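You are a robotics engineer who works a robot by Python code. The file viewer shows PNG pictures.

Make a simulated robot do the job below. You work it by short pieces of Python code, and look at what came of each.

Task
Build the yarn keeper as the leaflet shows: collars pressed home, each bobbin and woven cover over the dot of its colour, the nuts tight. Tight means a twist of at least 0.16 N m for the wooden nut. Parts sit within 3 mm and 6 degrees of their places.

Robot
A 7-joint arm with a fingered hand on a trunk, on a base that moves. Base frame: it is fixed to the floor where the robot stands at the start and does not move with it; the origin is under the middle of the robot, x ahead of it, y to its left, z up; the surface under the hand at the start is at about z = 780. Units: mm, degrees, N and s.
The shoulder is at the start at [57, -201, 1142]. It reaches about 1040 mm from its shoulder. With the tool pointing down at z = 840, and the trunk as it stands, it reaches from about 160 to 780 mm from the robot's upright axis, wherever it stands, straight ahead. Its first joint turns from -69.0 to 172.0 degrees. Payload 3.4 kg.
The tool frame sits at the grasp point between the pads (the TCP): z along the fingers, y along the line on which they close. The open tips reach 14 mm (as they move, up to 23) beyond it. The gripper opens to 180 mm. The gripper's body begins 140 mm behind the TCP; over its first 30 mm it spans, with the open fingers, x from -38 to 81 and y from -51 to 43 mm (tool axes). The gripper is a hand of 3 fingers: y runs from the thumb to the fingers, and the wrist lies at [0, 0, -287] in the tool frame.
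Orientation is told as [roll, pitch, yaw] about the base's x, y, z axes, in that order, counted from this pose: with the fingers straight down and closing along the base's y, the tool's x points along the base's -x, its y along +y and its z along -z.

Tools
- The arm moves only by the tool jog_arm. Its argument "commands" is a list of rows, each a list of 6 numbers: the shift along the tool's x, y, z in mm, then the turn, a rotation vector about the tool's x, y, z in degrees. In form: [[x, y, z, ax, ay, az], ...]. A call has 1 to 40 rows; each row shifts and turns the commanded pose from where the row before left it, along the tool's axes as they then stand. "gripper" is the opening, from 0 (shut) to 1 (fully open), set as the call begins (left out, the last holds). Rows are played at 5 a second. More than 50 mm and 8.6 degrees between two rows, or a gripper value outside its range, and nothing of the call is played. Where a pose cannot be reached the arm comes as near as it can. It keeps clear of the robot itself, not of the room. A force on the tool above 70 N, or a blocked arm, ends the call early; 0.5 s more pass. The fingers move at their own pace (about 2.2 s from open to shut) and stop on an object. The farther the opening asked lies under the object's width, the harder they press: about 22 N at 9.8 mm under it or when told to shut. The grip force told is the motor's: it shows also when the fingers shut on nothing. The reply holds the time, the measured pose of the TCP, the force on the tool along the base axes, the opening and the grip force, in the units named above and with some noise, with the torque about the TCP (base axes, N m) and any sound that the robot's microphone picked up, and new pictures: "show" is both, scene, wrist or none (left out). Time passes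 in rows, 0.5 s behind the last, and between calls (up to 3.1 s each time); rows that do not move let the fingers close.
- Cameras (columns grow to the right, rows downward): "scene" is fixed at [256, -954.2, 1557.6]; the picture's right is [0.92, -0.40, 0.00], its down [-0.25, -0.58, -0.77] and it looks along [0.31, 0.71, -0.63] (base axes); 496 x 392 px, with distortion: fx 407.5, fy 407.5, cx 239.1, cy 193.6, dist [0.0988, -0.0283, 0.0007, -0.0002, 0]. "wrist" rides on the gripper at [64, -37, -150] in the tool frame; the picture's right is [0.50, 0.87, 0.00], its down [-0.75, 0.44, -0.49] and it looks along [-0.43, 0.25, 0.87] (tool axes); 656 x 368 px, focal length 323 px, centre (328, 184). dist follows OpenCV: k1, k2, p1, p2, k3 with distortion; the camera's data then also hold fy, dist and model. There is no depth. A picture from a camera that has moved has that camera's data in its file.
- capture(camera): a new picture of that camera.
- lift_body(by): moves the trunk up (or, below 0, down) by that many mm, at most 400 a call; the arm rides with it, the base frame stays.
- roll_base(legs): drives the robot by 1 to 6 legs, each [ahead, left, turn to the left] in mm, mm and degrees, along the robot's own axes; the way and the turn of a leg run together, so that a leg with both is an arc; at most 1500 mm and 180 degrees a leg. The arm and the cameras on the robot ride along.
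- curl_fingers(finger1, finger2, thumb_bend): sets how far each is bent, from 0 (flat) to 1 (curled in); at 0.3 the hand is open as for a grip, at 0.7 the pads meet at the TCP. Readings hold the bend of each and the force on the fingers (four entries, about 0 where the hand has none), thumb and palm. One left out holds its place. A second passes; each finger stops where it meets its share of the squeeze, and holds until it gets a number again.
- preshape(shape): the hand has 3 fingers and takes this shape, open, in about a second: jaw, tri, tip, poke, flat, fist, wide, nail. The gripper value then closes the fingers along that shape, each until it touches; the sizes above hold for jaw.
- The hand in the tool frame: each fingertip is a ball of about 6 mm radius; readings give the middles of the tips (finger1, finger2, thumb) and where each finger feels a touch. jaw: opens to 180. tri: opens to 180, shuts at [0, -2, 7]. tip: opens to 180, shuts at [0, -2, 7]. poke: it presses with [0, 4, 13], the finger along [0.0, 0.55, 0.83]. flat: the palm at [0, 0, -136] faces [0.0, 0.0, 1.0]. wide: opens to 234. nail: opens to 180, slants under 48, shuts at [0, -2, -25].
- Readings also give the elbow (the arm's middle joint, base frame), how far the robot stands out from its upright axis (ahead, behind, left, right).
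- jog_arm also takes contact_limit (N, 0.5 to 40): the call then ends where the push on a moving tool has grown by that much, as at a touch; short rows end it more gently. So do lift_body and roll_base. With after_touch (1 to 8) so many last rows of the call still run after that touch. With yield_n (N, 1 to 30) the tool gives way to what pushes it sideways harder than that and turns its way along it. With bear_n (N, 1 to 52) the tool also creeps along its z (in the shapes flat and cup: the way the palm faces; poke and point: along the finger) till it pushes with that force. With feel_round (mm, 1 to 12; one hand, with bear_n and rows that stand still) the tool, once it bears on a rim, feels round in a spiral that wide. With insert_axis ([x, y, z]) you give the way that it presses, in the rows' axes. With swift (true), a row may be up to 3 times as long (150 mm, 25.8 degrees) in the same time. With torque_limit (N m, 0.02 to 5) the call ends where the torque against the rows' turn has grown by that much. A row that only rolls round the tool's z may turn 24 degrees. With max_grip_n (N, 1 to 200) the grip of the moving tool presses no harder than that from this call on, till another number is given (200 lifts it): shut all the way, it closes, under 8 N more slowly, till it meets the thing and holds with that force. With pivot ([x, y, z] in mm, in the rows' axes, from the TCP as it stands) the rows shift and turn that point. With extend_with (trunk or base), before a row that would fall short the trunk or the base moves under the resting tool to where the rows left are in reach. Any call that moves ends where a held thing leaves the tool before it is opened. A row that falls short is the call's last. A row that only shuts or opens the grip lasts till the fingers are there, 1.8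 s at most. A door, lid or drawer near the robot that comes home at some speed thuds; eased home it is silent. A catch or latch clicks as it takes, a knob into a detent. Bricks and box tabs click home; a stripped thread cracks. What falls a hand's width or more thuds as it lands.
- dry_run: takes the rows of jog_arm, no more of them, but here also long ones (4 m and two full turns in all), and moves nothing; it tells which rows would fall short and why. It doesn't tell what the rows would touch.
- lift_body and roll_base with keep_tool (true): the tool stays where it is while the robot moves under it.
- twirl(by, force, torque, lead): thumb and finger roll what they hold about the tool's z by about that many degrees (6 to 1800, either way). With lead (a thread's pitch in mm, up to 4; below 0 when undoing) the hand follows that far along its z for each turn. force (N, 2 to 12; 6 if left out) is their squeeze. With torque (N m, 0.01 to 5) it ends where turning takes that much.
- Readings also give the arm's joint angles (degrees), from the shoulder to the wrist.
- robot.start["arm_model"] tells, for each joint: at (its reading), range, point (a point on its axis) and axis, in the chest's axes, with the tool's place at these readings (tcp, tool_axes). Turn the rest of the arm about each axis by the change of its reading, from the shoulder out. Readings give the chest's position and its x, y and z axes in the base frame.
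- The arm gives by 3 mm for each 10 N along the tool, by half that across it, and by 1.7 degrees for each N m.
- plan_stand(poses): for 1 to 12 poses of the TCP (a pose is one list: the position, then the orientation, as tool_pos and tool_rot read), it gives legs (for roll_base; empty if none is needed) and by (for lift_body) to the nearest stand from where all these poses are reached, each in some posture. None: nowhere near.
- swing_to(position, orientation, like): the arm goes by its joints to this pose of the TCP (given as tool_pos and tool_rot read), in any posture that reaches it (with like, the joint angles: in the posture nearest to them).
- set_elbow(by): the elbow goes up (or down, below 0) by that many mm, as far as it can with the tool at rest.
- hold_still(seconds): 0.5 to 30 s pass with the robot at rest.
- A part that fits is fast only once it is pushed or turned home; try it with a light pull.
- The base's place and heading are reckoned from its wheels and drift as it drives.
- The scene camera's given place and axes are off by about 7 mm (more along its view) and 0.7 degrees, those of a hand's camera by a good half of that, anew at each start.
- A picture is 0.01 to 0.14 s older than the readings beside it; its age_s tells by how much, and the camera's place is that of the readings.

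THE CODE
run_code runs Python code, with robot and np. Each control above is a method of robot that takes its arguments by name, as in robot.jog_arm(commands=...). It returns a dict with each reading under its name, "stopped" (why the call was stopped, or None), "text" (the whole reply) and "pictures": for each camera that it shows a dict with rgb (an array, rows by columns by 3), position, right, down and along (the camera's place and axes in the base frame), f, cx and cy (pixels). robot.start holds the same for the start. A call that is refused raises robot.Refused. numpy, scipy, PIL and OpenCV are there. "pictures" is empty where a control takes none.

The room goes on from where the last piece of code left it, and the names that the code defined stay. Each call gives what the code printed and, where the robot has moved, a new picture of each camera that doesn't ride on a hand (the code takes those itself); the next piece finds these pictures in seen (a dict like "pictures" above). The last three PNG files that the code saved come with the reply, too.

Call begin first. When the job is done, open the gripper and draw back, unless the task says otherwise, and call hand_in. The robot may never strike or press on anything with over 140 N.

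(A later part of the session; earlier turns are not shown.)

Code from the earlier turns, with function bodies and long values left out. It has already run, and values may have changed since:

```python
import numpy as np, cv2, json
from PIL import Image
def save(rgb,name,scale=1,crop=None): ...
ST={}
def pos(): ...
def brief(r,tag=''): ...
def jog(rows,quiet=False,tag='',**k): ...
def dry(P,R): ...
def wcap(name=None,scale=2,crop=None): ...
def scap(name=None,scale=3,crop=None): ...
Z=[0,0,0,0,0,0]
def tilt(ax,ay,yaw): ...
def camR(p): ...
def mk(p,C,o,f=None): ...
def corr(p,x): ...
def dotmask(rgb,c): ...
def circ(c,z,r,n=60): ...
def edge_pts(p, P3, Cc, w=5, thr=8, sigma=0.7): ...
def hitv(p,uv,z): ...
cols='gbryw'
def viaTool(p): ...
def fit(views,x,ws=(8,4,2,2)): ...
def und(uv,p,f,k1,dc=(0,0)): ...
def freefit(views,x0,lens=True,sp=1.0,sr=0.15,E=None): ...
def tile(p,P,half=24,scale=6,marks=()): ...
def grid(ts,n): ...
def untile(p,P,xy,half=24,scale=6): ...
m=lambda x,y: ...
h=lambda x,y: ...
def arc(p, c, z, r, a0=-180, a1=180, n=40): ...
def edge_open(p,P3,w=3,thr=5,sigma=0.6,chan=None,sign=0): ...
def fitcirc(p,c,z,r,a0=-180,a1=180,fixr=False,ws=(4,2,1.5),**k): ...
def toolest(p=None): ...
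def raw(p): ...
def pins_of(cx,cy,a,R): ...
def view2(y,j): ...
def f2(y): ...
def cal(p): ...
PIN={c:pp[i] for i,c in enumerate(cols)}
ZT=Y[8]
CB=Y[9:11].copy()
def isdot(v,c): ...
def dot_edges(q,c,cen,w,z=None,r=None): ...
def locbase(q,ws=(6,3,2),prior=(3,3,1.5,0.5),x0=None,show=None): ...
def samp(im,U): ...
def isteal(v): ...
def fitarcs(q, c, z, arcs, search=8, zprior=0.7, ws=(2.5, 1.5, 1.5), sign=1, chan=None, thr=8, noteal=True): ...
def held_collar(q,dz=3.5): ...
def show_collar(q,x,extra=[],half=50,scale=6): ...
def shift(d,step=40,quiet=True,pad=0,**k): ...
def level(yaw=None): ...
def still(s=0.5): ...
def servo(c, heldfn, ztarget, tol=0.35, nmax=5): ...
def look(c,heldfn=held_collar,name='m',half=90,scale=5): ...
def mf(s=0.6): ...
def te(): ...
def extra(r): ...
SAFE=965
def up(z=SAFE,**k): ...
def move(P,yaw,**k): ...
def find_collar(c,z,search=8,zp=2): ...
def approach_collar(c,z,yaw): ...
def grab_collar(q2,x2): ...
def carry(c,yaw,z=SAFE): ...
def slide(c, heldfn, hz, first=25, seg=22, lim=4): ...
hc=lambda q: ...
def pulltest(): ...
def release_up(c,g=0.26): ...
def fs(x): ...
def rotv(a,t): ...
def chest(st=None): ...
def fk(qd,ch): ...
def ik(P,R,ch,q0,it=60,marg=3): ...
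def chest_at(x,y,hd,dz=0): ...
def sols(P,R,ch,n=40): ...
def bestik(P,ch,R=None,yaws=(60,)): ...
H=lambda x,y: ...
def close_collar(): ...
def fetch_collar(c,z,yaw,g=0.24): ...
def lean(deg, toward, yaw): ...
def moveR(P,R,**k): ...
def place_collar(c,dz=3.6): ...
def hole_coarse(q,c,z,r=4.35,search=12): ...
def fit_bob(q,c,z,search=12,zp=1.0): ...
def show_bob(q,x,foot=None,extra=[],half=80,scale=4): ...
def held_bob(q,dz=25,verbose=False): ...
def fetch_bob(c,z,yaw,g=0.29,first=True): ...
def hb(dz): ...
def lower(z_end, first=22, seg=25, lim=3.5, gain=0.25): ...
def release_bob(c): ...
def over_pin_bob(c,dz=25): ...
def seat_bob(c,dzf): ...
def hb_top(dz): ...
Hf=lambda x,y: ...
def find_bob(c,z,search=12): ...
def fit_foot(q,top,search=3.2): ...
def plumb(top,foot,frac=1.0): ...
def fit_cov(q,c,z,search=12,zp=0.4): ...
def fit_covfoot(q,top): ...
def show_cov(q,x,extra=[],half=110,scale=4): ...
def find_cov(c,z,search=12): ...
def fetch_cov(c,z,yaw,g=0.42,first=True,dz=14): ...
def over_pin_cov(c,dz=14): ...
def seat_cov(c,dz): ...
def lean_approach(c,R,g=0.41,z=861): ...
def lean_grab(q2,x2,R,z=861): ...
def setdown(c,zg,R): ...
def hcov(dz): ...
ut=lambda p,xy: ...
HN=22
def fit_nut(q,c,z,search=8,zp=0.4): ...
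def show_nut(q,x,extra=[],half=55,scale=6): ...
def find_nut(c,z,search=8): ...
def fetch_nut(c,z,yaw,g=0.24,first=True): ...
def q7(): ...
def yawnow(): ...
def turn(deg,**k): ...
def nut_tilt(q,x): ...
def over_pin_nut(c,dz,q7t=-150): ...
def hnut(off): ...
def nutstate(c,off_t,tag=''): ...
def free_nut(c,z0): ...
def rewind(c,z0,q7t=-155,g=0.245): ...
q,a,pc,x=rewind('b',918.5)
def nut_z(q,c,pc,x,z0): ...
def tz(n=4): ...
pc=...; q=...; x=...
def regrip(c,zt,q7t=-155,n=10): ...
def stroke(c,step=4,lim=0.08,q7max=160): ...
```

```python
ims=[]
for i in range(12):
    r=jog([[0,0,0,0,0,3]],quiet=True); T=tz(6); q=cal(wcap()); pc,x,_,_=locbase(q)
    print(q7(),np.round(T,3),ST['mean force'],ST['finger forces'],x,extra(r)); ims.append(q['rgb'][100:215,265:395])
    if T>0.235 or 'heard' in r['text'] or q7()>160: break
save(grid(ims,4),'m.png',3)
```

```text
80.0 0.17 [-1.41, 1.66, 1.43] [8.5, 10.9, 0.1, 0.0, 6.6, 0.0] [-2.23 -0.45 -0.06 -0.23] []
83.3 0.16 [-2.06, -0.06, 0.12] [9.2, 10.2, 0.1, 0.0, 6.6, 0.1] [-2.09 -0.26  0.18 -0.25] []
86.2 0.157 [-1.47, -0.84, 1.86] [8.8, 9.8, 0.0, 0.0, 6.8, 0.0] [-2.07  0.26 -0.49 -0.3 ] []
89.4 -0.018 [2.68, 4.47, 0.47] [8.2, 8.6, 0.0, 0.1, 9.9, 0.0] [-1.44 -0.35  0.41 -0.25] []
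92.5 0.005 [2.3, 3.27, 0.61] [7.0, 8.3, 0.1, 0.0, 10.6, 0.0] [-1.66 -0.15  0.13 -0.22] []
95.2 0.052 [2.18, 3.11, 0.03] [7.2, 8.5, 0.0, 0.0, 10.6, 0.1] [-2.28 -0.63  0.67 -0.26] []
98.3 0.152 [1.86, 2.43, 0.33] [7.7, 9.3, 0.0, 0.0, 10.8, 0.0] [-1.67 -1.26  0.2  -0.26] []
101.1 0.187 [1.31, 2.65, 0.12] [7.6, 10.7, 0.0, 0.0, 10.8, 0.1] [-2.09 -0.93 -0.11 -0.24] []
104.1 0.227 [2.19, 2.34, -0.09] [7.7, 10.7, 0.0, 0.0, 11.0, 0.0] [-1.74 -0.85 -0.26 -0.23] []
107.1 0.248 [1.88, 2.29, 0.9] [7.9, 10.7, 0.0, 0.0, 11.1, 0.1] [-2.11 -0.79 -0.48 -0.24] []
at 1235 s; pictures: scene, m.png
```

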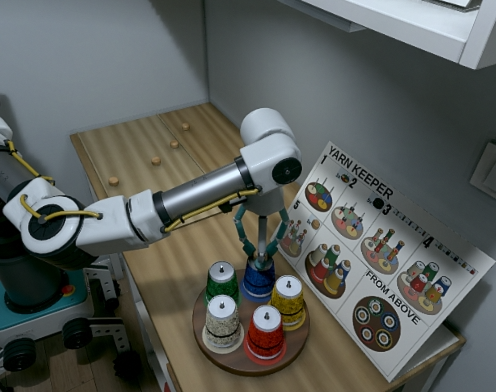

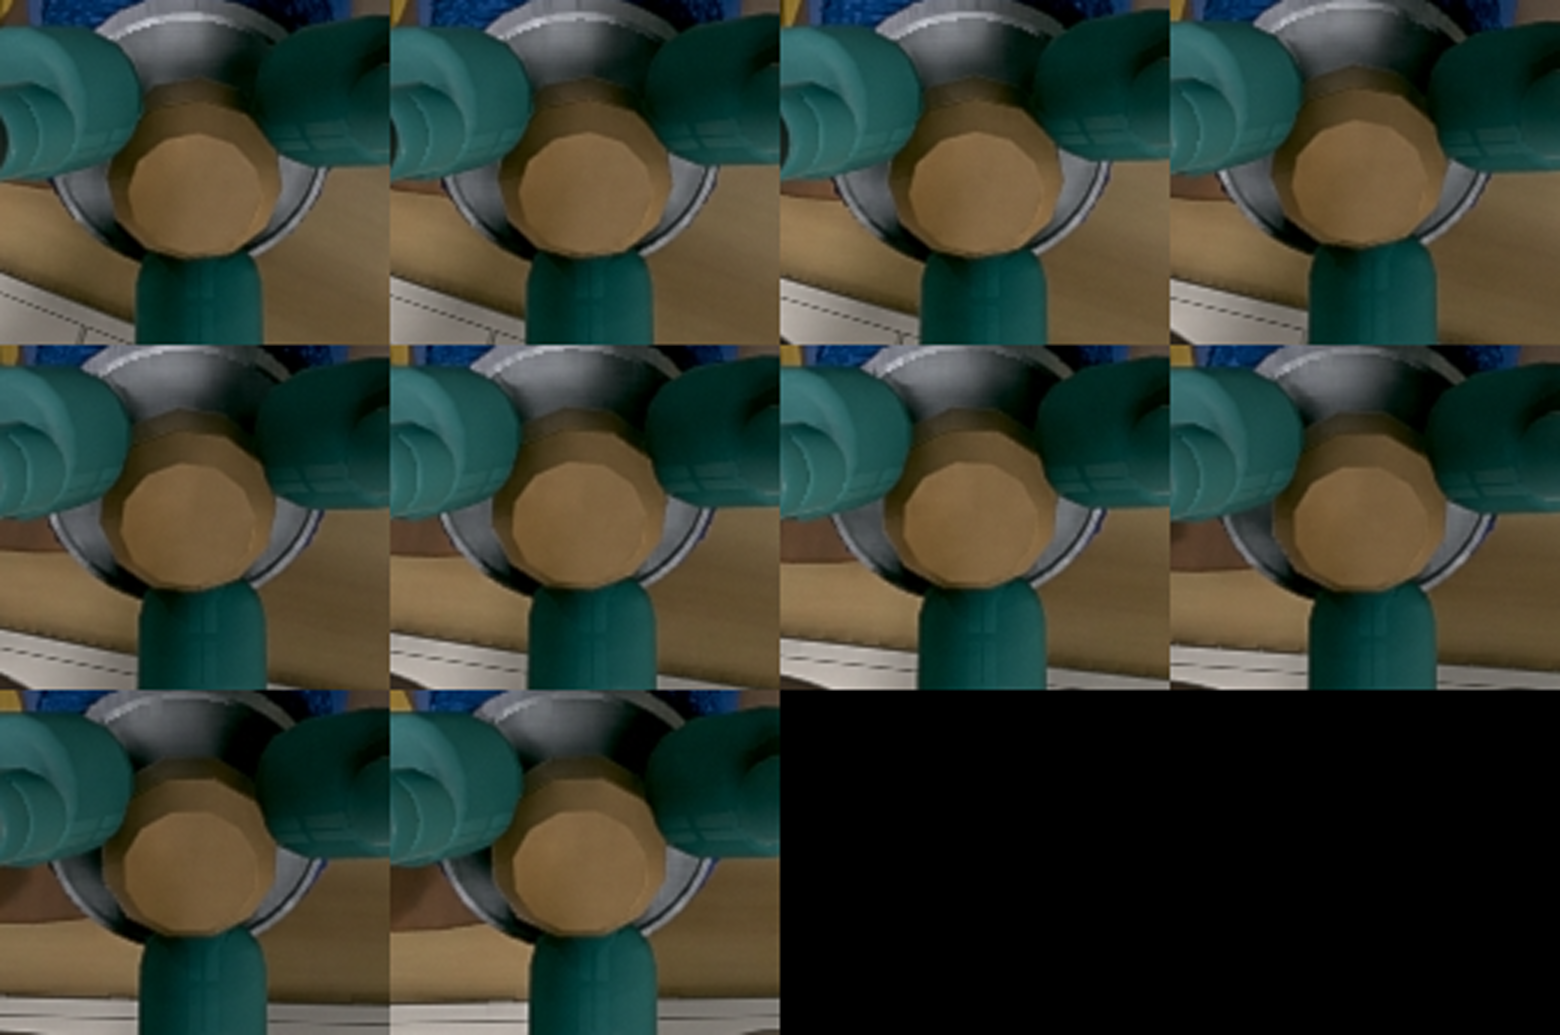

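```python
def release_nut(c):
    r=jog([Z]*5,gripper=0.245,quiet=True); shift([0,0,6]); still(); q=cal(wcap()); pc,x,_,_=locbase(q); print(' released',extra(r),'top over tip',nut_z(q,c,pc,x,916.5),'base',x)
    save(show_nut(q,np.array([*pc[c],916.5+x[2]]),half=80,scale=4),'r.png'); shift([0,0,SAFE-pos()[2]],step=15); turn(20-q7())
release_nut('b')
move([520,-250,SAFE],60)
dzn=fetch_nut([461,144],810,60); print(dzn)
if dzn: q,a=over_pin_nut('y',dzn)
```

```text
released [] top over tip 8.575309622655254 base [-2.4  -0.46  0.2  -0.22]
 nut (array([461.15, 148.23, 809.93]), np.float64(0.14), [74, 83]) te [460.48 142.22 867.1 ]
 nut (array([461.31, 148.7 , 808.56]), np.float64(0.15), [66, 82]) te [461.59 148.35 834.39]
 nut (array([460.93, 148.37, 807.99]), np.float64(0.14), [67, 71]) te [461.49 148.3  806.72]
[7.7, 10.5, 0.0, 0.0, 7.6, 0.1] [460.59 148.62 807.93] 27.4 []
 held [-0.38  4.04  0.26] (np.float64(0.2), [68, 62]) 27.0 [7.8, 11.1, 0.0, 0.0, 7.4, 0.1]
2.0724535007465192
[106.0, 65.7, -76.3, 41.1, -104.8, 107.1, -150.0] -146.5
 held [-0.45 -2.11  2.77] (np.float64(0.16), [67, 66]) base [-2.14 -0.77  0.62 -0.22] {'g': 12, 'b': 22, 'r': 3, 'y': 30, 'w': 15} 0.15
 top [ 0.08 -0.02] (np.float64(0.13), [74]) shoulder [-0.11  0.03] (np.float64(0.19), [72]) band [-0.12 -0.41] (np.float64(0.08), [17])
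at 1268 s; pictures: scene, r.png, g.png, m.png
```

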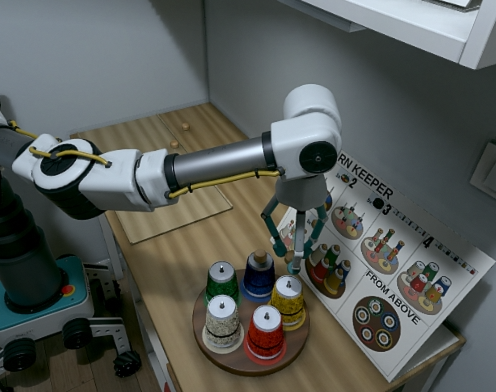

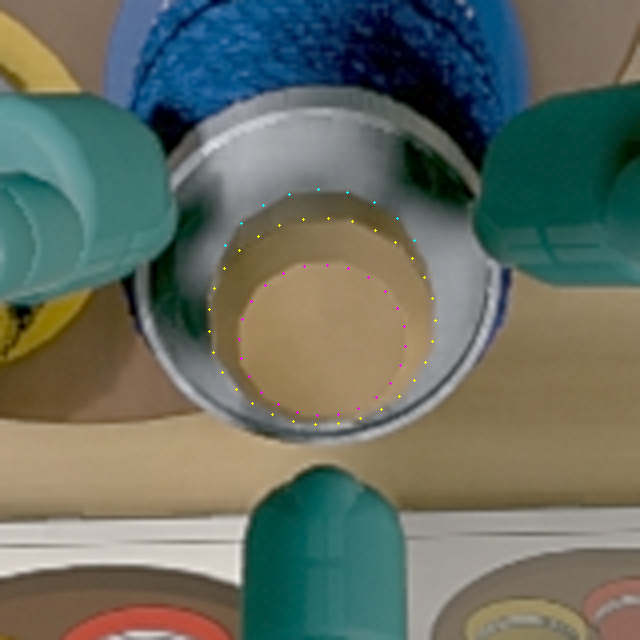

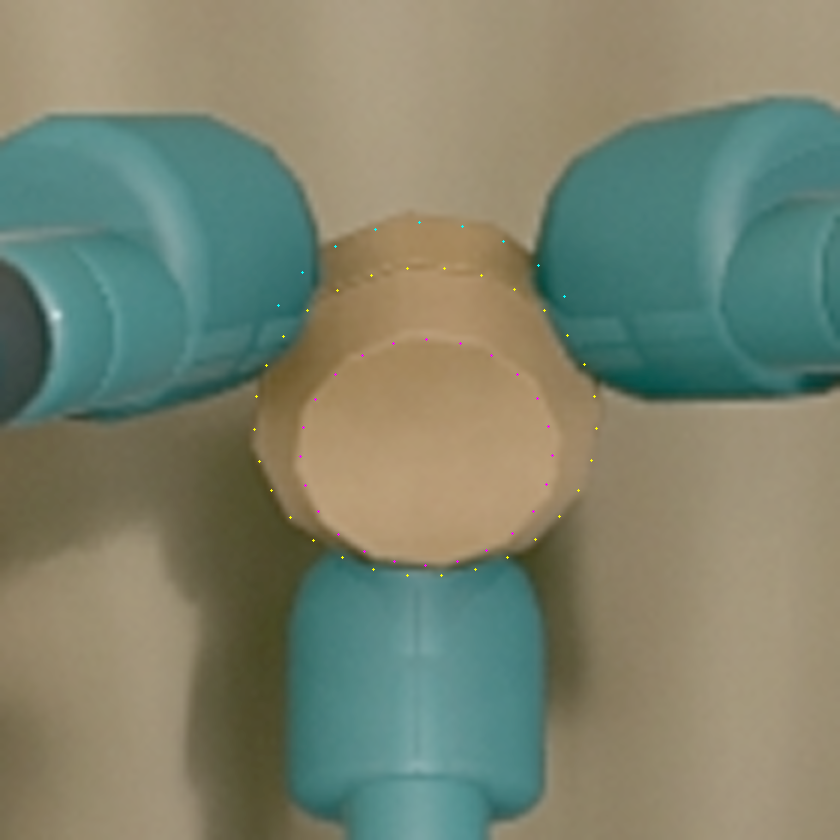

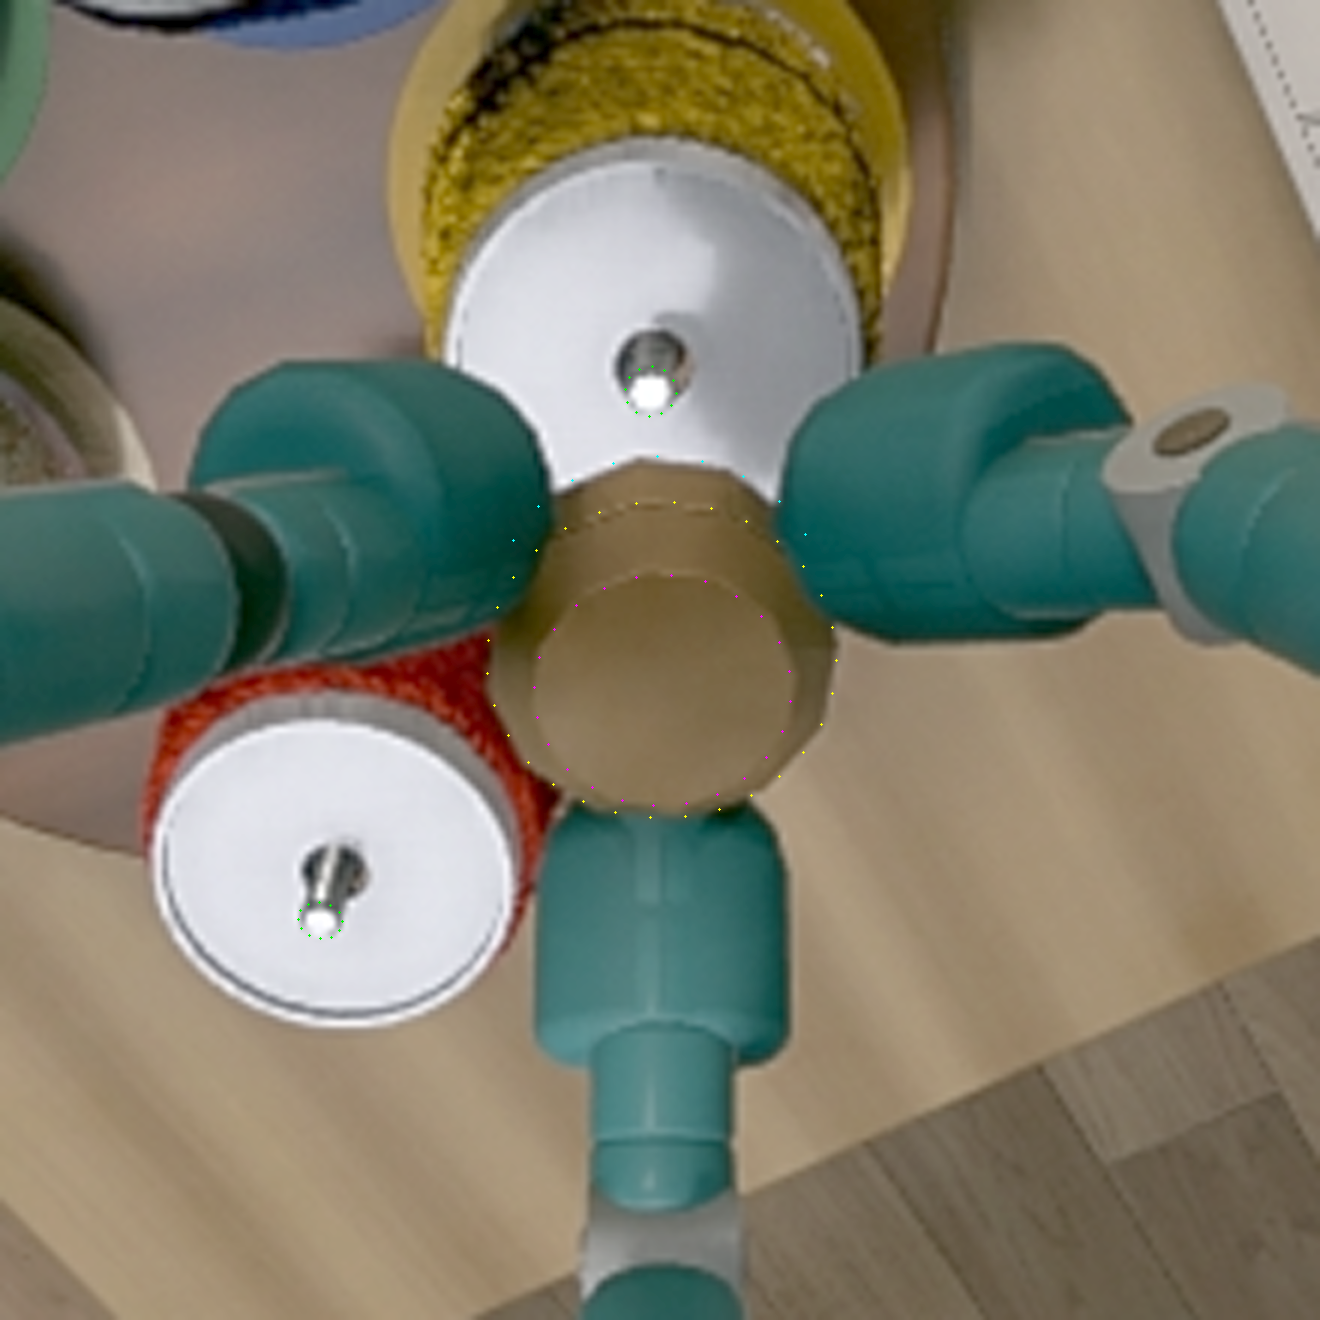

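```python
def hnut(off):
    def fn(q):
        a=fit_nut(q,q['te']+off,q['te'][2]+off[2],1.6,0.2); d=a[0]-q['position']; t=(q['te'][2]+off[2]-q['position'][2])/d[2]
        return (q['position']+t*d,a[1],a[2])
    return fn
def put_nut(c,q,a,dz):
    off=a[0]-q['te']; off[2]=dz+0.3; fn=hnut(off)
    q,a,pc,d=servo(c,fn,HN+4,tol=0.4,nmax=7)
    if np.linalg.norm(d[:2])>1.0: print('not centred'); return None
    for k in range(4):
        r=shift([0,0,-18 if k==0 else -12],step=1,contact_limit=2.5); F=mf(); q=cal(wcap()); a=fn(q); pc,x,n,res=locbase(q); dep=ZT+x[2]-(a[0][2]-HN); e=pc[c]-a[0][:2]
        print(' depth',np.round(dep,2),'pin-nut',e,F,extra(r)[:1])
        if dep>8: break
        shift([*(0.8*e),0.5])
    save(show_nut(q,a[0],[(circ(pc[k],ZT+x[2],3,12),(0,255,0)) for k in cols],half=90,scale=4),'m.png')
    return (q['Re'].T@(a[0]-q['te'])) if dep>8 else None
def first_stroke(c,off_t):
    jog([Z]*3,bear_n=2.5,quiet=True)
    while q7()<150:
        n=int(min(20,(160-q7())//7.5))
        r=jog([[0,0,0,0,0,7.5]]*n,bear_n=2.5,torque_limit=0.1,pivot=[float(off_t[0]),float(off_t[1]),0],quiet=True); print('  q7',q7(),pos(),r['ft_force'],r['wrist_torque'],extra(r))
        if r['stopped']: return False
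    return True
off_t=put_nut('y',q,a,dzn); print(off_t)
if off_t is not None: print(first_stroke('y',off_t))
```

```text
servo [ -0.51   0.66 -53.67] | base [-2.2  -0.78  0.46 -0.21] 75 0.14 | held [-0.56 -2.3   2.37] (np.float64(0.16), [68, 66]) te [ 562.69 -522.06  985.15] 26.0
 servo [-0.83 -0.61 -0.82] | base [-2.11 -2.07  0.19 -0.29] 59 0.12 | held [-0.52 -2.34  2.37] (np.float64(0.15), [81, 55]) te [ 563.03 -522.14  932.03] 26.0
 servo [ 0.68 -0.01  0.05] | base [-1.64 -1.02 -0.01 -0.21] 64 0.12 | held [-0.52 -2.36  2.37] (np.float64(0.15), [81, 56]) te [ 562.02 -521.58  930.96] 26.0
 servo [-0.31 -0.01  0.06] | base [-2.65 -1.52  0.15 -0.23] 63 0.13 | held [-0.52 -2.35  2.37] (np.float64(0.15), [82, 54]) te [ 562.   -522.12  931.12] 26.0
 t 1276.0 pos [561.9, -521.4, 917.1] rot [-0.1, 0.3, -146.5] F [-0.7, -1.1, -0.1] T [-0.03, -0.02, -0.01] open 26.3 gf 10.4 | stop: stopped in row 17: the force on the tool changed by as much as was asked; the commanded pose now lies on the row's line, as far along as the tool got
 depth 9.01 pin-nut [ 0.05 -0.06] [-0.16 -0.69  0.08] ["stopped in row 17: the force on the tool changed by as much as was asked; the commanded pose now lies on the row's line, as far along as the tool got"]
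[-1.81  1.8  -2.39]
  q7 1.1 [ 561.8 -526.7  916.6] [-0.6, 1.4, 2.4] [-0.01, 0.05, -0.02] []
  q7 152.2 [ 560.1 -522.3  917. ] [0.1, 0.8, 1.4] [0.0, 0.0, 0.04] []
True
at 1286 s; pictures: scene, m.png
```

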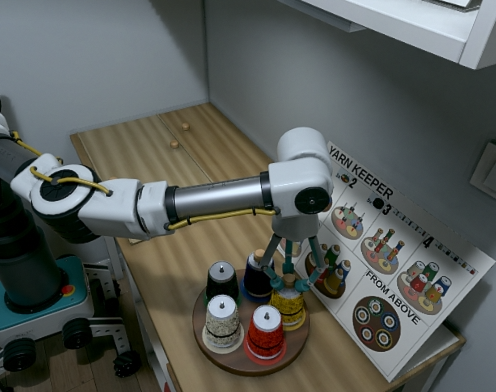

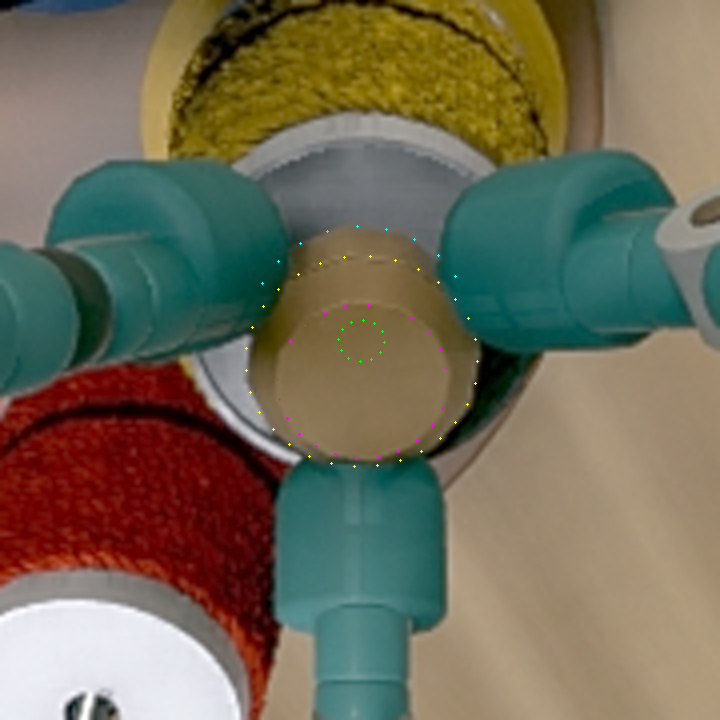

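```python
def tighten(c,target=0.235,nmax=24):
    log=[]
    for i in range(nmax):
        if q7()>160: regrip(c,914.5,q7t=-20,n=13)
        r=jog([[0,0,0,0,0,3]],quiet=True,max_grip_n=13); T=tz(4); log.append((q7(),round(float(T),3)))
        if 'heard' in r['text']: print(extra(r)); break
        if T>target:
            T=tz(6); log.append(('held',round(float(T),3)))
            if T>target-0.015: break
    q=cal(wcap()); pc,x,_,_=locbase(q); print(' tighten',log,ST['mean force'],'base',x); return T
def run_down(c):
    for k in range(5):
        top=regrip(c,915.5 if k==0 else 914.7)
        if stroke(c): return top
    return None
top=run_down('y'); print(top)
if top is not None and top<10.6:
    T=tighten('y')
    if T>0.21: release_nut('y')
```

```text
regrip: top over tip 11.45 base [-2.36 -1.77  0.25 -0.26] [6.9, 5.9, 0.0, 0.0, 7.8, 0.0] [ 0.14  0.53 -0.01] [ 561.79 -524.02  915.8 ]
  q7 4.4 [ 560.9 -525.5  914.9] [0.0, -0.5, 0.5] [-0.01, -0.02, 0.05] []
  q7 156.2 [ 562.2 -523.1  912.7] [2.2, 1.1, 1.3] [0.02, -0.02, 0.05] []
 regrip: top over tip 10.73 base [-3.05 -1.73 -0.21 -0.33] [8.8, 8.7, 0.1, 0.1, 10.3, 0.0] [-0.15  0.36 -0.3 ] [ 561.15 -524.56  913.88]
  q7 4.8 [ 561.6 -522.9  913.9] [-2.1, 2.6, 2.2] [0.0, -0.02, 0.03] []
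  q7 156.2 [ 562.6 -524.1  913.4] [3.1, -0.4, 2.5] [0.03, -0.04, 0.02] []
 regrip: top over tip 9.98 base [-2.53 -0.81 -0.82 -0.39] [7.0, 6.3, 0.1, 0.1, 6.7, 0.0] [ 0.14 -0.1  -0.08] [ 561.01 -524.66  915.19]
  q7 5.5 [ 561.6 -523.2  914.1] [-1.1, 2.3, 1.6] [0.03, -0.01, 0.05] []
  q7 156.8 [ 561.6 -523.6  912.4] [0.5, 1.1, 1.4] [0.04, -0.02, 0.04] []
 regrip: top over tip 9.27 base [-2.99 -1.39  0.3  -0.34] [10.3, 8.4, 0.0, 0.0, 10.3, 0.0] [-1.01  1.02 -0.12] [ 562.33 -524.43  913.51]
  q7 5.6 [ 561.8 -523.9  912.3] [1.2, 0.9, 1.6] [0.0, -0.02, 0.01] []
 t 1391.4 pos [563.6, -523.6, 913.5] rot [0.1, 0.3, 19.4] F [2.2, 0.0, 0.2] T [-0.02, 0.0, 0.09] open 25.0 gf 10.7 | stop: stopped in row 11: the torque grew by the amount asked; the commanded pose is now the measured one
  q7 44.8 [ 563.6 -523.6  913.5] [2.2, 0.0, 0.2] [-0.02, 0.0, 0.09] ['stopped in row 11: the torque grew by the amount asked; the commanded pose is now the measured one']
9.274575041114758
 tighten [(47.4, 0.177), (50.6, 0.2), (53.5, 0.215), (56.4, 0.22), (59.4, 0.13), (62.7, 0.182), (65.7, 0.19), (68.2, 0.25), ('held', 0.25)] [-5.11, -0.46, 0.21] base [-1.61 -0.05 -0.1  -0.42]
 released [] top over tip 8.990149052254651 base [-1.63 -1.24 -0.54 -0.41]
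at 1424 s; pictures: scene, r.png
```

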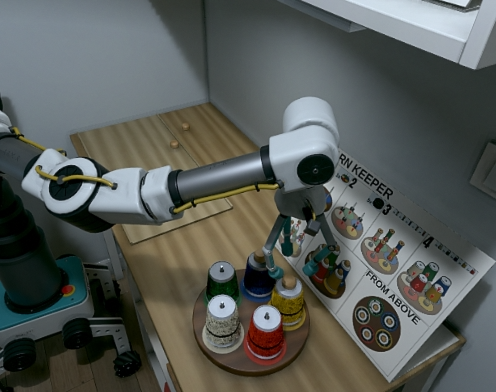

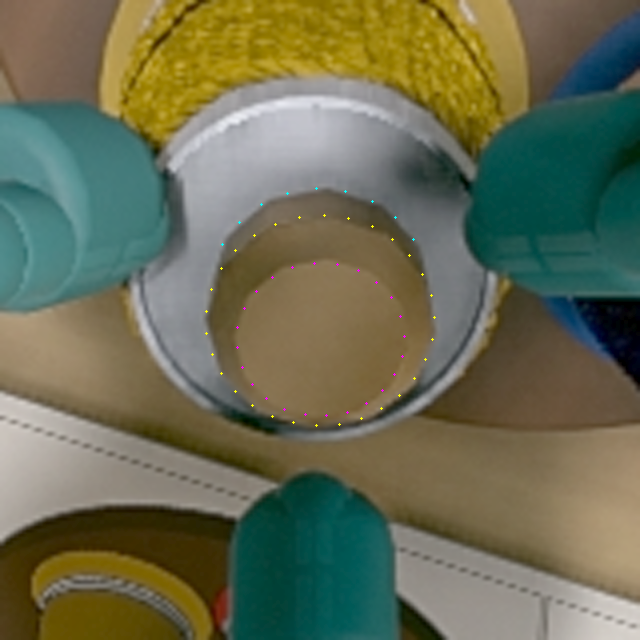

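```python
move([520,-250,SAFE],80)
dzn=fetch_nut([318,92],810,94.5); print(dzn)
if dzn:
    q,a=over_pin_nut('r',dzn); save(np.array(Image.open('m.png')),'o.png',0.6)
    off_t=put_nut('r',q,a,dzn); print(off_t)
    if off_t is not None: print(first_stroke('r',off_t))
```

```text
nut (array([316.04,  94.55, 809.98]), np.float64(0.16), [80, 82]) te [317.3   90.   863.66]
 nut (array([317.04,  93.64, 809.97]), np.float64(0.19), [75, 80]) te [316.82  94.2  834.22]
 nut (array([316.16,  94.79, 809.14]), np.float64(0.16), [75, 74]) te [316.38  95.41 806.94]
[7.0, 5.8, 0.1, 0.0, 5.6, 0.0] [316.24  94.75 807.78] 27.8 []
 held [ 0.68 -1.6   1.9 ] (np.float64(0.16), [73, 70]) 26.6 [6.9, 5.6, 0.1, 0.0, 4.6, 0.0]
2.216849681629128
[107.1, 75.7, -76.1, 47.4, -104.9, 108.5, -150.1] -150.5
 held [0.61 1.57 2.42] (np.float64(0.18), [75, 64]) base [-2.77 -1.67 -0.29 -0.25] {'g': 0, 'b': 0, 'r': 45, 'y': 5, 'w': 22} 0.14
 top [ 0.01 -0.01] (np.float64(0.17), [87]) shoulder [0.04 0.01] (np.float64(0.3), [70]) band [ 0.05 -0.12] (np.float64(0.09), [17])
 servo [ -3.47  -1.12 -54.79] | base [-2.82 -1.68 -0.3  -0.24] 70 0.13 | held [0.63 1.62 2.52] (np.float64(0.17), [75, 62]) te [ 490.6  -571.59  985.36] 26.5
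 servo [ 0.88  0.08 -0.14] | base [-1.61 -1.81 -0.52 -0.31] 62 0.1 | held [0.57 1.57 2.52] (np.float64(0.22), [75, 61]) te [ 487.43 -572.86  930.5 ] 26.4
 servo [-0.4   0.07 -0.11] | base [-1.84 -2.28  0.08 -0.36] 67 0.1 | held [0.63 1.42 2.52] (np.float64(0.2), [73, 57]) te [ 488.36 -573.16  931.07] 27.2
 servo [-0.42  0.08 -0.14] | base [-1.79 -2.28  0.05 -0.41] 67 0.1 | held [0.68 1.4  2.52] (np.float64(0.21), [77, 60]) te [ 488.3  -573.15  931.07] 27.2
 servo [-0.44  0.02 -0.24] | base [-1.89 -2.22 -0.05 -0.37] 67 0.09 | held [0.66 1.41 2.52] (np.float64(0.2), [74, 58]) te [ 488.31 -573.05  931.07] 27.2
 servo [1.04 0.14 0.57] | base [-1.66 -1.73  0.21 -0.38] 63 0.11 | held [0.68 1.4  2.52] (np.float64(0.21), [77, 58]) te [ 487.02 -572.66  930.51] 27.2
 servo [-0.48  0.53 -0.73] | base [-1.92 -1.47  0.5  -0.34] 64 0.09 | held [0.59 1.09 2.52] (np.float64(0.18), [75, 70]) te [ 488.43 -572.48  932.11] 26.8
 t 1461.9 pos [487.4, -573.6, 918.2] rot [0.5, 0.2, -150.6] F [-0.2, -0.9, 1.0] T [-0.02, -0.03, -0.03] open 27.0 gf 8.7 | stop: stopped in row 17: the force on the tool changed by as much as was asked; the commanded pose now lies on the row's line, as far along as the tool got
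 depth 9.93 pin-nut [0.28 0.32] [-0.69 -0.6   0.89] ["stopped in row 17: the force on the tool changed by as much as was asked; the commanded pose now lies on the row's line, as far along as the tool got"]
[ 1.35 -1.03 -2.52]
  q7 2.4 [ 488.2 -569.2  916.7] [1.1, 2.0, 1.6] [0.0, 0.02, 0.04] []
  q7 151.9 [ 489.7 -572.1  915.8] [-0.2, -1.9, 1.7] [0.0, 0.0, 0.03] []
True
at 1473 s; pictures: scene, g.png, o.png, m.png
```

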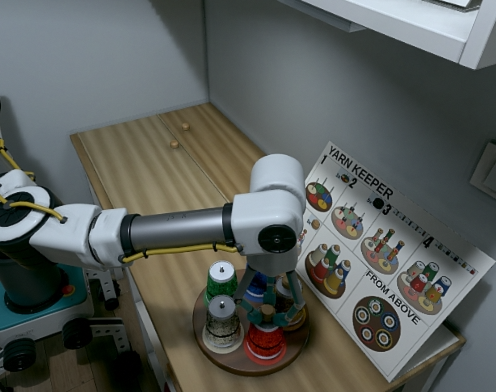

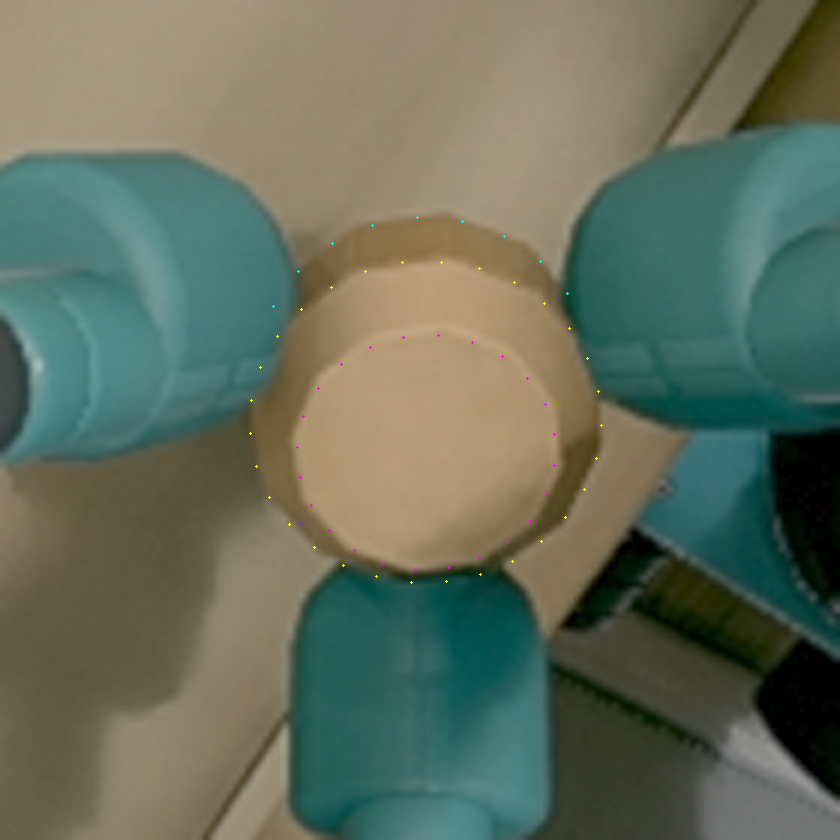

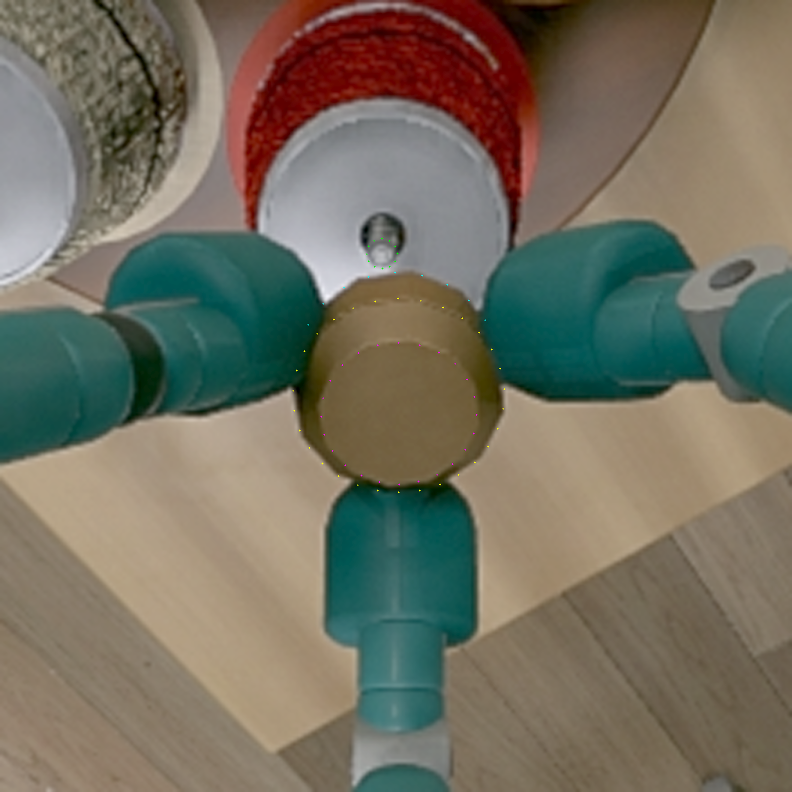

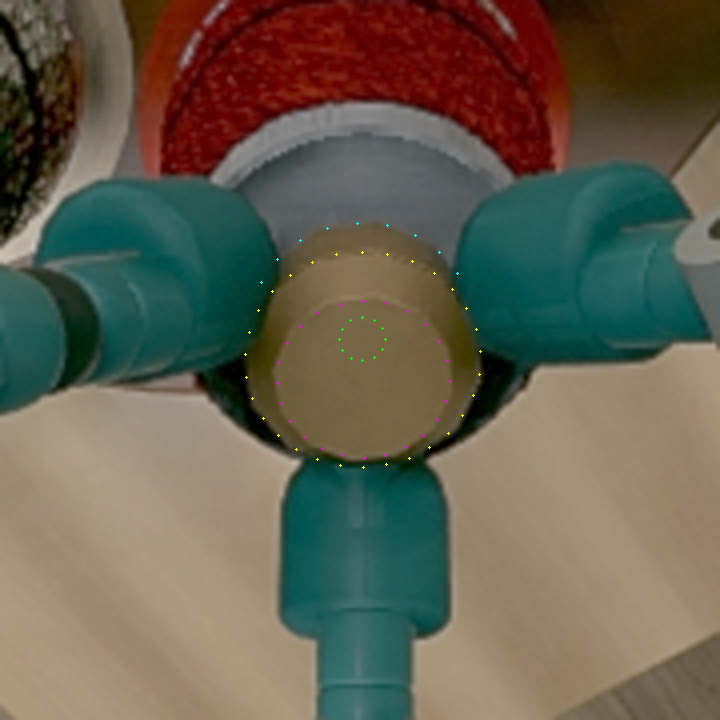

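```python
top=run_down('r'); print(top)
if top is not None and top<10.6:
    T=tighten('r')
    if T>0.21: release_nut('r')
```

```text
regrip: top over tip 12.01 base [-2.02 -1.37  0.32 -0.37] [7.1, 5.5, 0.0, 0.0, 7.5, 0.0] [0.23 1.65 0.46] [ 488.48 -571.12  916.37]
  q7 4.7 [ 487.7 -571.1  914.2] [-1.1, -0.1, 2.3] [0.02, 0.03, 0.02] []
  q7 156.4 [ 488.3 -570.1  913.6] [-0.8, 3.4, 0.9] [0.07, 0.04, 0.02] []
 regrip: top over tip 11.46 base [-2.22 -2.43  0.29 -0.32] [8.6, 8.3, 0.1, 0.0, 9.4, 0.0] [1.08 2.44 0.  ] [ 487.86 -571.1   912.93]
  q7 5.5 [ 487.1 -571.5  911.5] [-0.3, -1.5, 2.3] [0.0, -0.02, 0.02] []
  q7 156.7 [ 487.5 -570.7  912.3] [-0.5, 1.5, 2.8] [0.0, -0.05, 0.04] []
 regrip: top over tip 9.94 base [-2.19 -2.21  0.04 -0.37] [6.6, 5.9, 0.1, 0.0, 7.7, 0.0] [0.02 1.52 0.14] [ 488.35 -571.49  914.76]
  q7 5.3 [ 489.2 -569.8  913.2] [-2.0, 1.7, 1.9] [0.0, 0.06, 0.04] []
  q7 156.6 [ 488.7 -571.3  913. ] [2.2, 1.7, 1.8] [0.06, 0.02, 0.03] []
 regrip: top over tip 9.15 base [-2.17 -1.79  0.49 -0.46] [6.2, 5.5, 0.1, 0.0, 7.4, 0.0] [-0.29  1.01 -0.22] [ 487.56 -571.27  915.39]
  q7 5.0 [ 488.4 -570.7  913.5] [1.8, -0.3, 1.9] [0.03, 0.01, 0.0] []
 t 1575.9 pos [488.8, -570.7, 913.1] rot [0.2, 0.3, 13.6] F [1.1, -1.2, 1.9] T [0.04, -0.03, 0.11] open 25.8 gf 10.3 | stop: stopped in row 12: the torque grew by the amount asked; the commanded pose is now the measured one
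  q7 46.7 [ 488.8 -570.7  913.1] [1.1, -1.2, 1.9] [0.04, -0.03, 0.11] ['stopped in row 12: the torque grew by the amount asked; the commanded pose is now the measured one']
9.14980057228172
 tighten [(49.5, 0.183), (52.2, 0.188), (55.4, 0.217), (58.5, 0.245), ('held', 0.247)] [2.03, 1.38, 1.73] base [-2.2  -1.69  0.62 -0.5 ]
 released [] top over tip 8.531900890516567 base [-1.2  -2.03 -0.03 -0.54]
at 1595 s; pictures: scene, r.png
```

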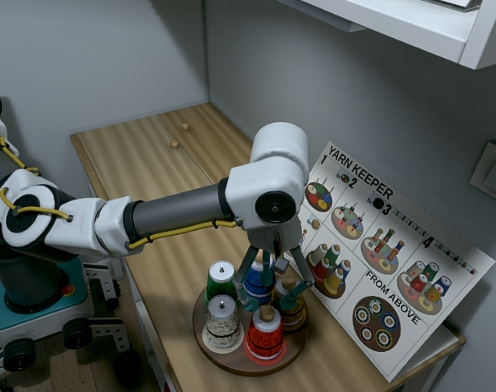

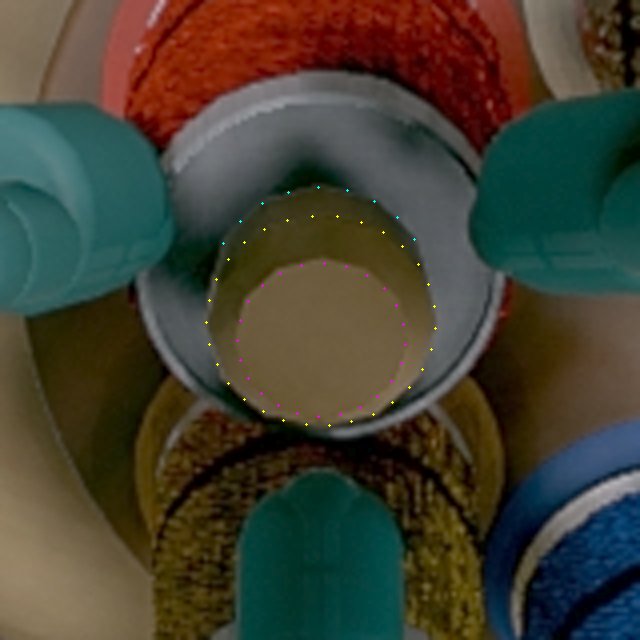

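```python
def rebase(x):
    global CB,PIN
    a=np.radians(x[3]); Rr=np.array([[np.cos(a),-np.sin(a)],[np.sin(a),np.cos(a)]])
    PIN={c:CB+x[:2]+Rr@(PIN[c]-CB) for c in cols}; CB=CB+x[:2]
rebase(np.array([-1.9,-1.8,0,-0.48]))
def over_pin_nut(c,dz,q7t=-150):
    up(); move([520,-280,SAFE],70); move([*PIN[c],985],80); turn(q7t-q7()); level(); print(ST['joint angles'],yawnow())
    still(); q=cal(wcap()); a=fit_nut(q,q['te'],q['te'][2]+dz,5.6,0.7); pc,x,n,res=locbase(q); print(' held',a[0]-q['te'],a[1:],'base',x,n,res); nut_tilt(q,a[0])
    save(show_nut(q,a[0],[(circ(pc[k],ZT+x[2],3,12),(0,255,0)) for k in cols],half=110,scale=4),'o.png')
    return q,a
move([520,-250,SAFE],40)
dzn=fetch_nut([544,220],810,34.5); print(dzn)
if dzn:
    q,a=over_pin_nut('g',dzn)
    off_t=put_nut('g',q,a,dzn); print(off_t)
    if off_t is not None: print(first_stroke('g',off_t))
```

```text
nut (array([545.8 , 222.02, 808.66]), np.float64(0.14), [81, 88]) te [544.26 218.62 864.38]
 nut (array([545.5 , 221.62, 808.  ]), np.float64(0.12), [77, 88]) te [544.94 221.16 832.63]
 nut (array([544.92, 222.62, 808.93]), np.float64(0.15), [69, 84]) te [544.99 222.9  808.59]
[7.9, 8.0, 0.0, 0.0, 10.2, 0.0] [546.3  222.24 806.56] 27.6 []
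 held [ 1.94 -2.2   3.22] (np.float64(0.14), [76, 72]) 28.0 [7.7, 8.0, 0.0, 0.0, 11.5, 0.0]
3.4360325127440774
[96.1, 85.2, -68.6, 81.9, -93.4, 109.9, -149.6] -124.39999999999999
 held [-3.48  2.06  4.04] (np.float64(0.16), [77, 66]) base [-1.18 -0.06  0.76  0.05] {'g': 25, 'b': 31, 'r': 23, 'y': 12, 'w': 7} 0.15
 top [-0.02 -0.02] (np.float64(0.13), [81]) shoulder [0.13 0.09] (np.float64(0.22), [66]) band [ 0.28 -0.18] (np.float64(0.12), [17])
 servo [  0.71  -2.92 -54.06] | base [-1.09 -0.06  0.89  0.08] 102 0.16 | held [-3.5   1.92  3.74] (np.float64(0.18), [76, 65]) te [ 455.69 -434.23  984.61] 28.1
 servo [ 1.3   1.17 -0.23] | base [-1.    0.38  0.98  0.05] 92 0.11 | held [-3.52  1.91  3.74] (np.float64(0.16), [76, 66]) te [ 455.26 -437.87  930.87] 28.1
 servo [-0.34 -0.75  0.29] | base [-0.49  0.45  0.43 -0.04] 92 0.12 | held [-3.38  1.88  3.74] (np.float64(0.19), [76, 68]) te [ 457.36 -435.78  929.8 ] 28.1
 servo [-0.76  0.17 -0.23] | base [0.27 1.13 0.48 0.05] 96 0.12 | held [-3.28  1.85  3.74] (np.float64(0.18), [79, 65]) te [ 458.34 -436.06  930.36] 28.3
 servo [ 0.32 -0.09 -0.76] | base [-0.17  0.45  0.74 -0.03] 92 0.12 | held [-3.24  1.84  3.74] (np.float64(0.17), [82, 65]) te [ 456.87 -436.41  931.17] 28.3
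 t 1632.7 pos [456.3, -436.7, 916.9] rot [0.2, 0.2, -124.5] F [-1.2, -0.3, -0.3] T [-0.01, 0.04, 0.0] open 28.3 gf 9.6 | stop: stopped in row 17: the force on the tool changed by as much as was asked; the commanded pose now lies on the row's line, as far along as the tool got
 depth 9.59 pin-nut [-0.02  0.09] [-1.53 -0.72  0.36] ["stopped in row 17: the force on the tool changed by as much as was asked; the commanded pose now lies on the row's line, as far along as the tool got"]
[-0.47 -3.54 -3.75]
  q7 0.7 [ 449.1 -434.6  916.3] [-0.1, 3.0, 1.7] [0.02, 0.0, 0.05] []
  q7 150.8 [ 456.3 -432.9  915.8] [1.0, -2.8, 2.8] [-0.03, -0.01, 0.06] []
True
at 1643 s; pictures: scene, g.png, o.png, m.png
```

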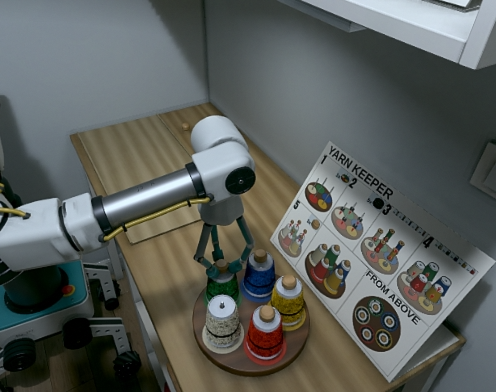

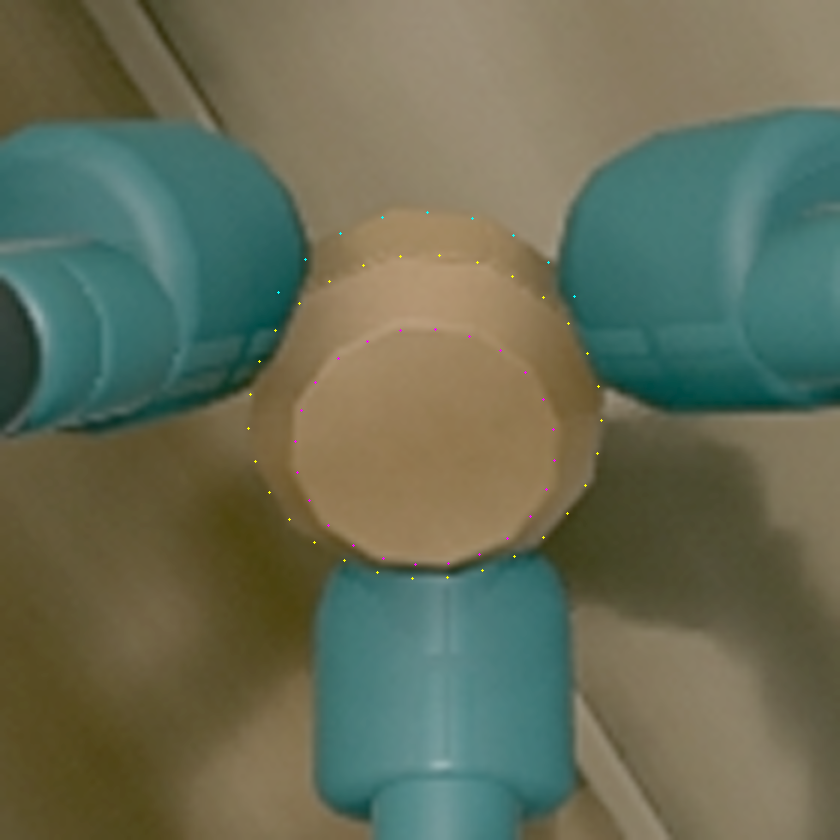

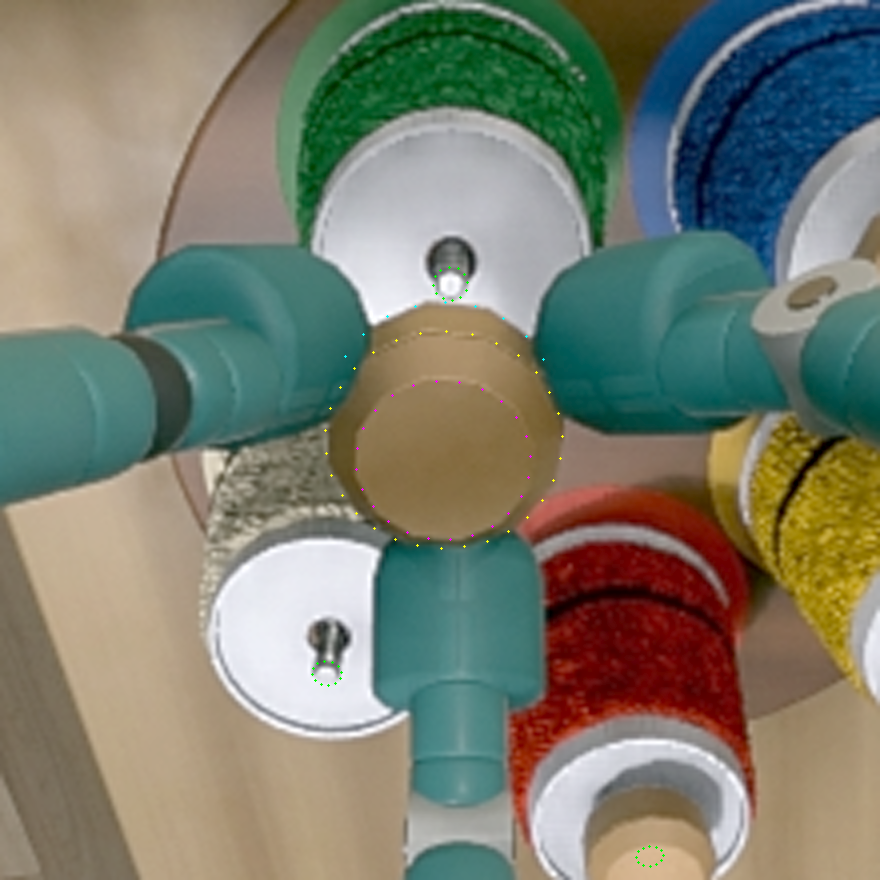

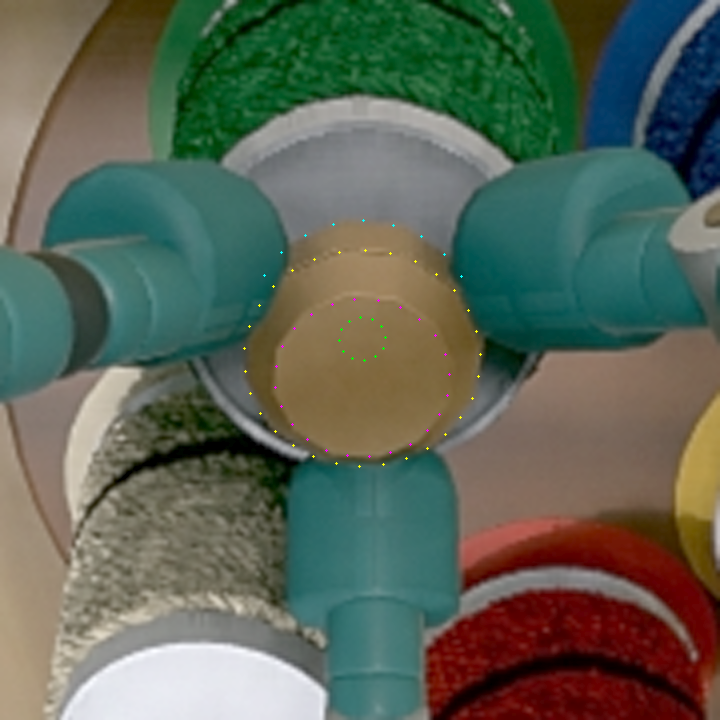

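```python
top=run_down('g'); print(top)
if top is not None and top<10.6:
    T=tighten('g')
    if T>0.21: release_nut('g')
print(ST['joint angles'])
```

```text
regrip: top over tip 12.05 base [-0.15  0.02  0.1   0.09] [9.5, 9.1, 0.0, 0.0, 8.3, 0.0] [ 0.16 -0.5  -1.82] [ 453.25 -434.12  915.53]
  q7 4.9 [ 453.6 -433.5  914.5] [1.3, 0.6, 1.9] [-0.01, 0.04, 0.02] []
  q7 157.2 [ 452.3 -434.2  912.9] [-0.4, -1.3, 1.6] [-0.04, 0.01, 0.02] []
 regrip: top over tip 11.14 base [-0.54  0.5   0.61  0.08] [5.9, 5.4, 0.0, 0.1, 5.3, 0.0] [-0.13 -0.59  0.05] [ 452.38 -434.84  913.97]
  q7 4.5 [ 454.  -433.1  913.1] [1.8, 1.3, 2.0] [-0.02, -0.02, 0.02] []
  q7 156.6 [ 452.2 -435.1  913. ] [0.0, -0.7, 2.2] [-0.02, 0.01, 0.04] []
 regrip: top over tip 10.45 base [-0.46  0.76 -0.89  0.05] [6.2, 5.4, 0.0, 0.0, 7.0, 0.1] [-1.11  1.34  0.08] [ 453.32 -434.2   914.72]
  q7 5.2 [ 452.1 -434.9  913.8] [2.1, -2.7, 2.4] [-0.06, -0.04, 0.0] []
  q7 157.1 [ 452.6 -433.1  913.7] [-1.4, 2.7, 3.3] [0.03, 0.05, 0.05] []
 regrip: top over tip 9.41 base [-0.97  0.27  0.34  0.07] [6.6, 7.2, 0.0, 0.1, 7.1, 0.1] [-0.25  0.87 -0.15] [ 453.46 -434.88  914.08]
  q7 4.7 [ 452.4 -434.6  914.5] [2.6, -1.8, 1.5] [-0.02, -0.02, 0.01] []
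 t 1749.2 pos [453.1, -432.2, 911.0] rot [0.3, 0.4, 29.8] F [0.6, 3.6, 1.4] T [-0.03, 0.0, 0.06] open 26.4 gf 9.4 | stop: stopped in row 15: the torque grew by the amount asked; the commanded pose is now the measured one
  q7 56.4 [ 453.1 -432.2  911. ] [0.6, 3.6, 1.4] [-0.03, 0.0, 0.06] ['stopped in row 15: the torque grew by the amount asked; the commanded pose is now the measured one']
9.407092910107622
 tighten [(59.0, 0.133), (62.2, 0.153), (64.9, 0.172), (67.5, 0.18), (70.9, 0.21), (73.7, 0.237), ('held', 0.238)] [1.49, 3.27, 1.51] base [-0.23  1.   -0.73  0.06]
 released [] top over tip 8.650949111852015 base [-1.33  0.27 -0.26 -0.  ]
[53.2, 82.0, -22.0, 83.2, -99.7, 113.8, 20.1]
at 1775 s; pictures: scene, r.png
```

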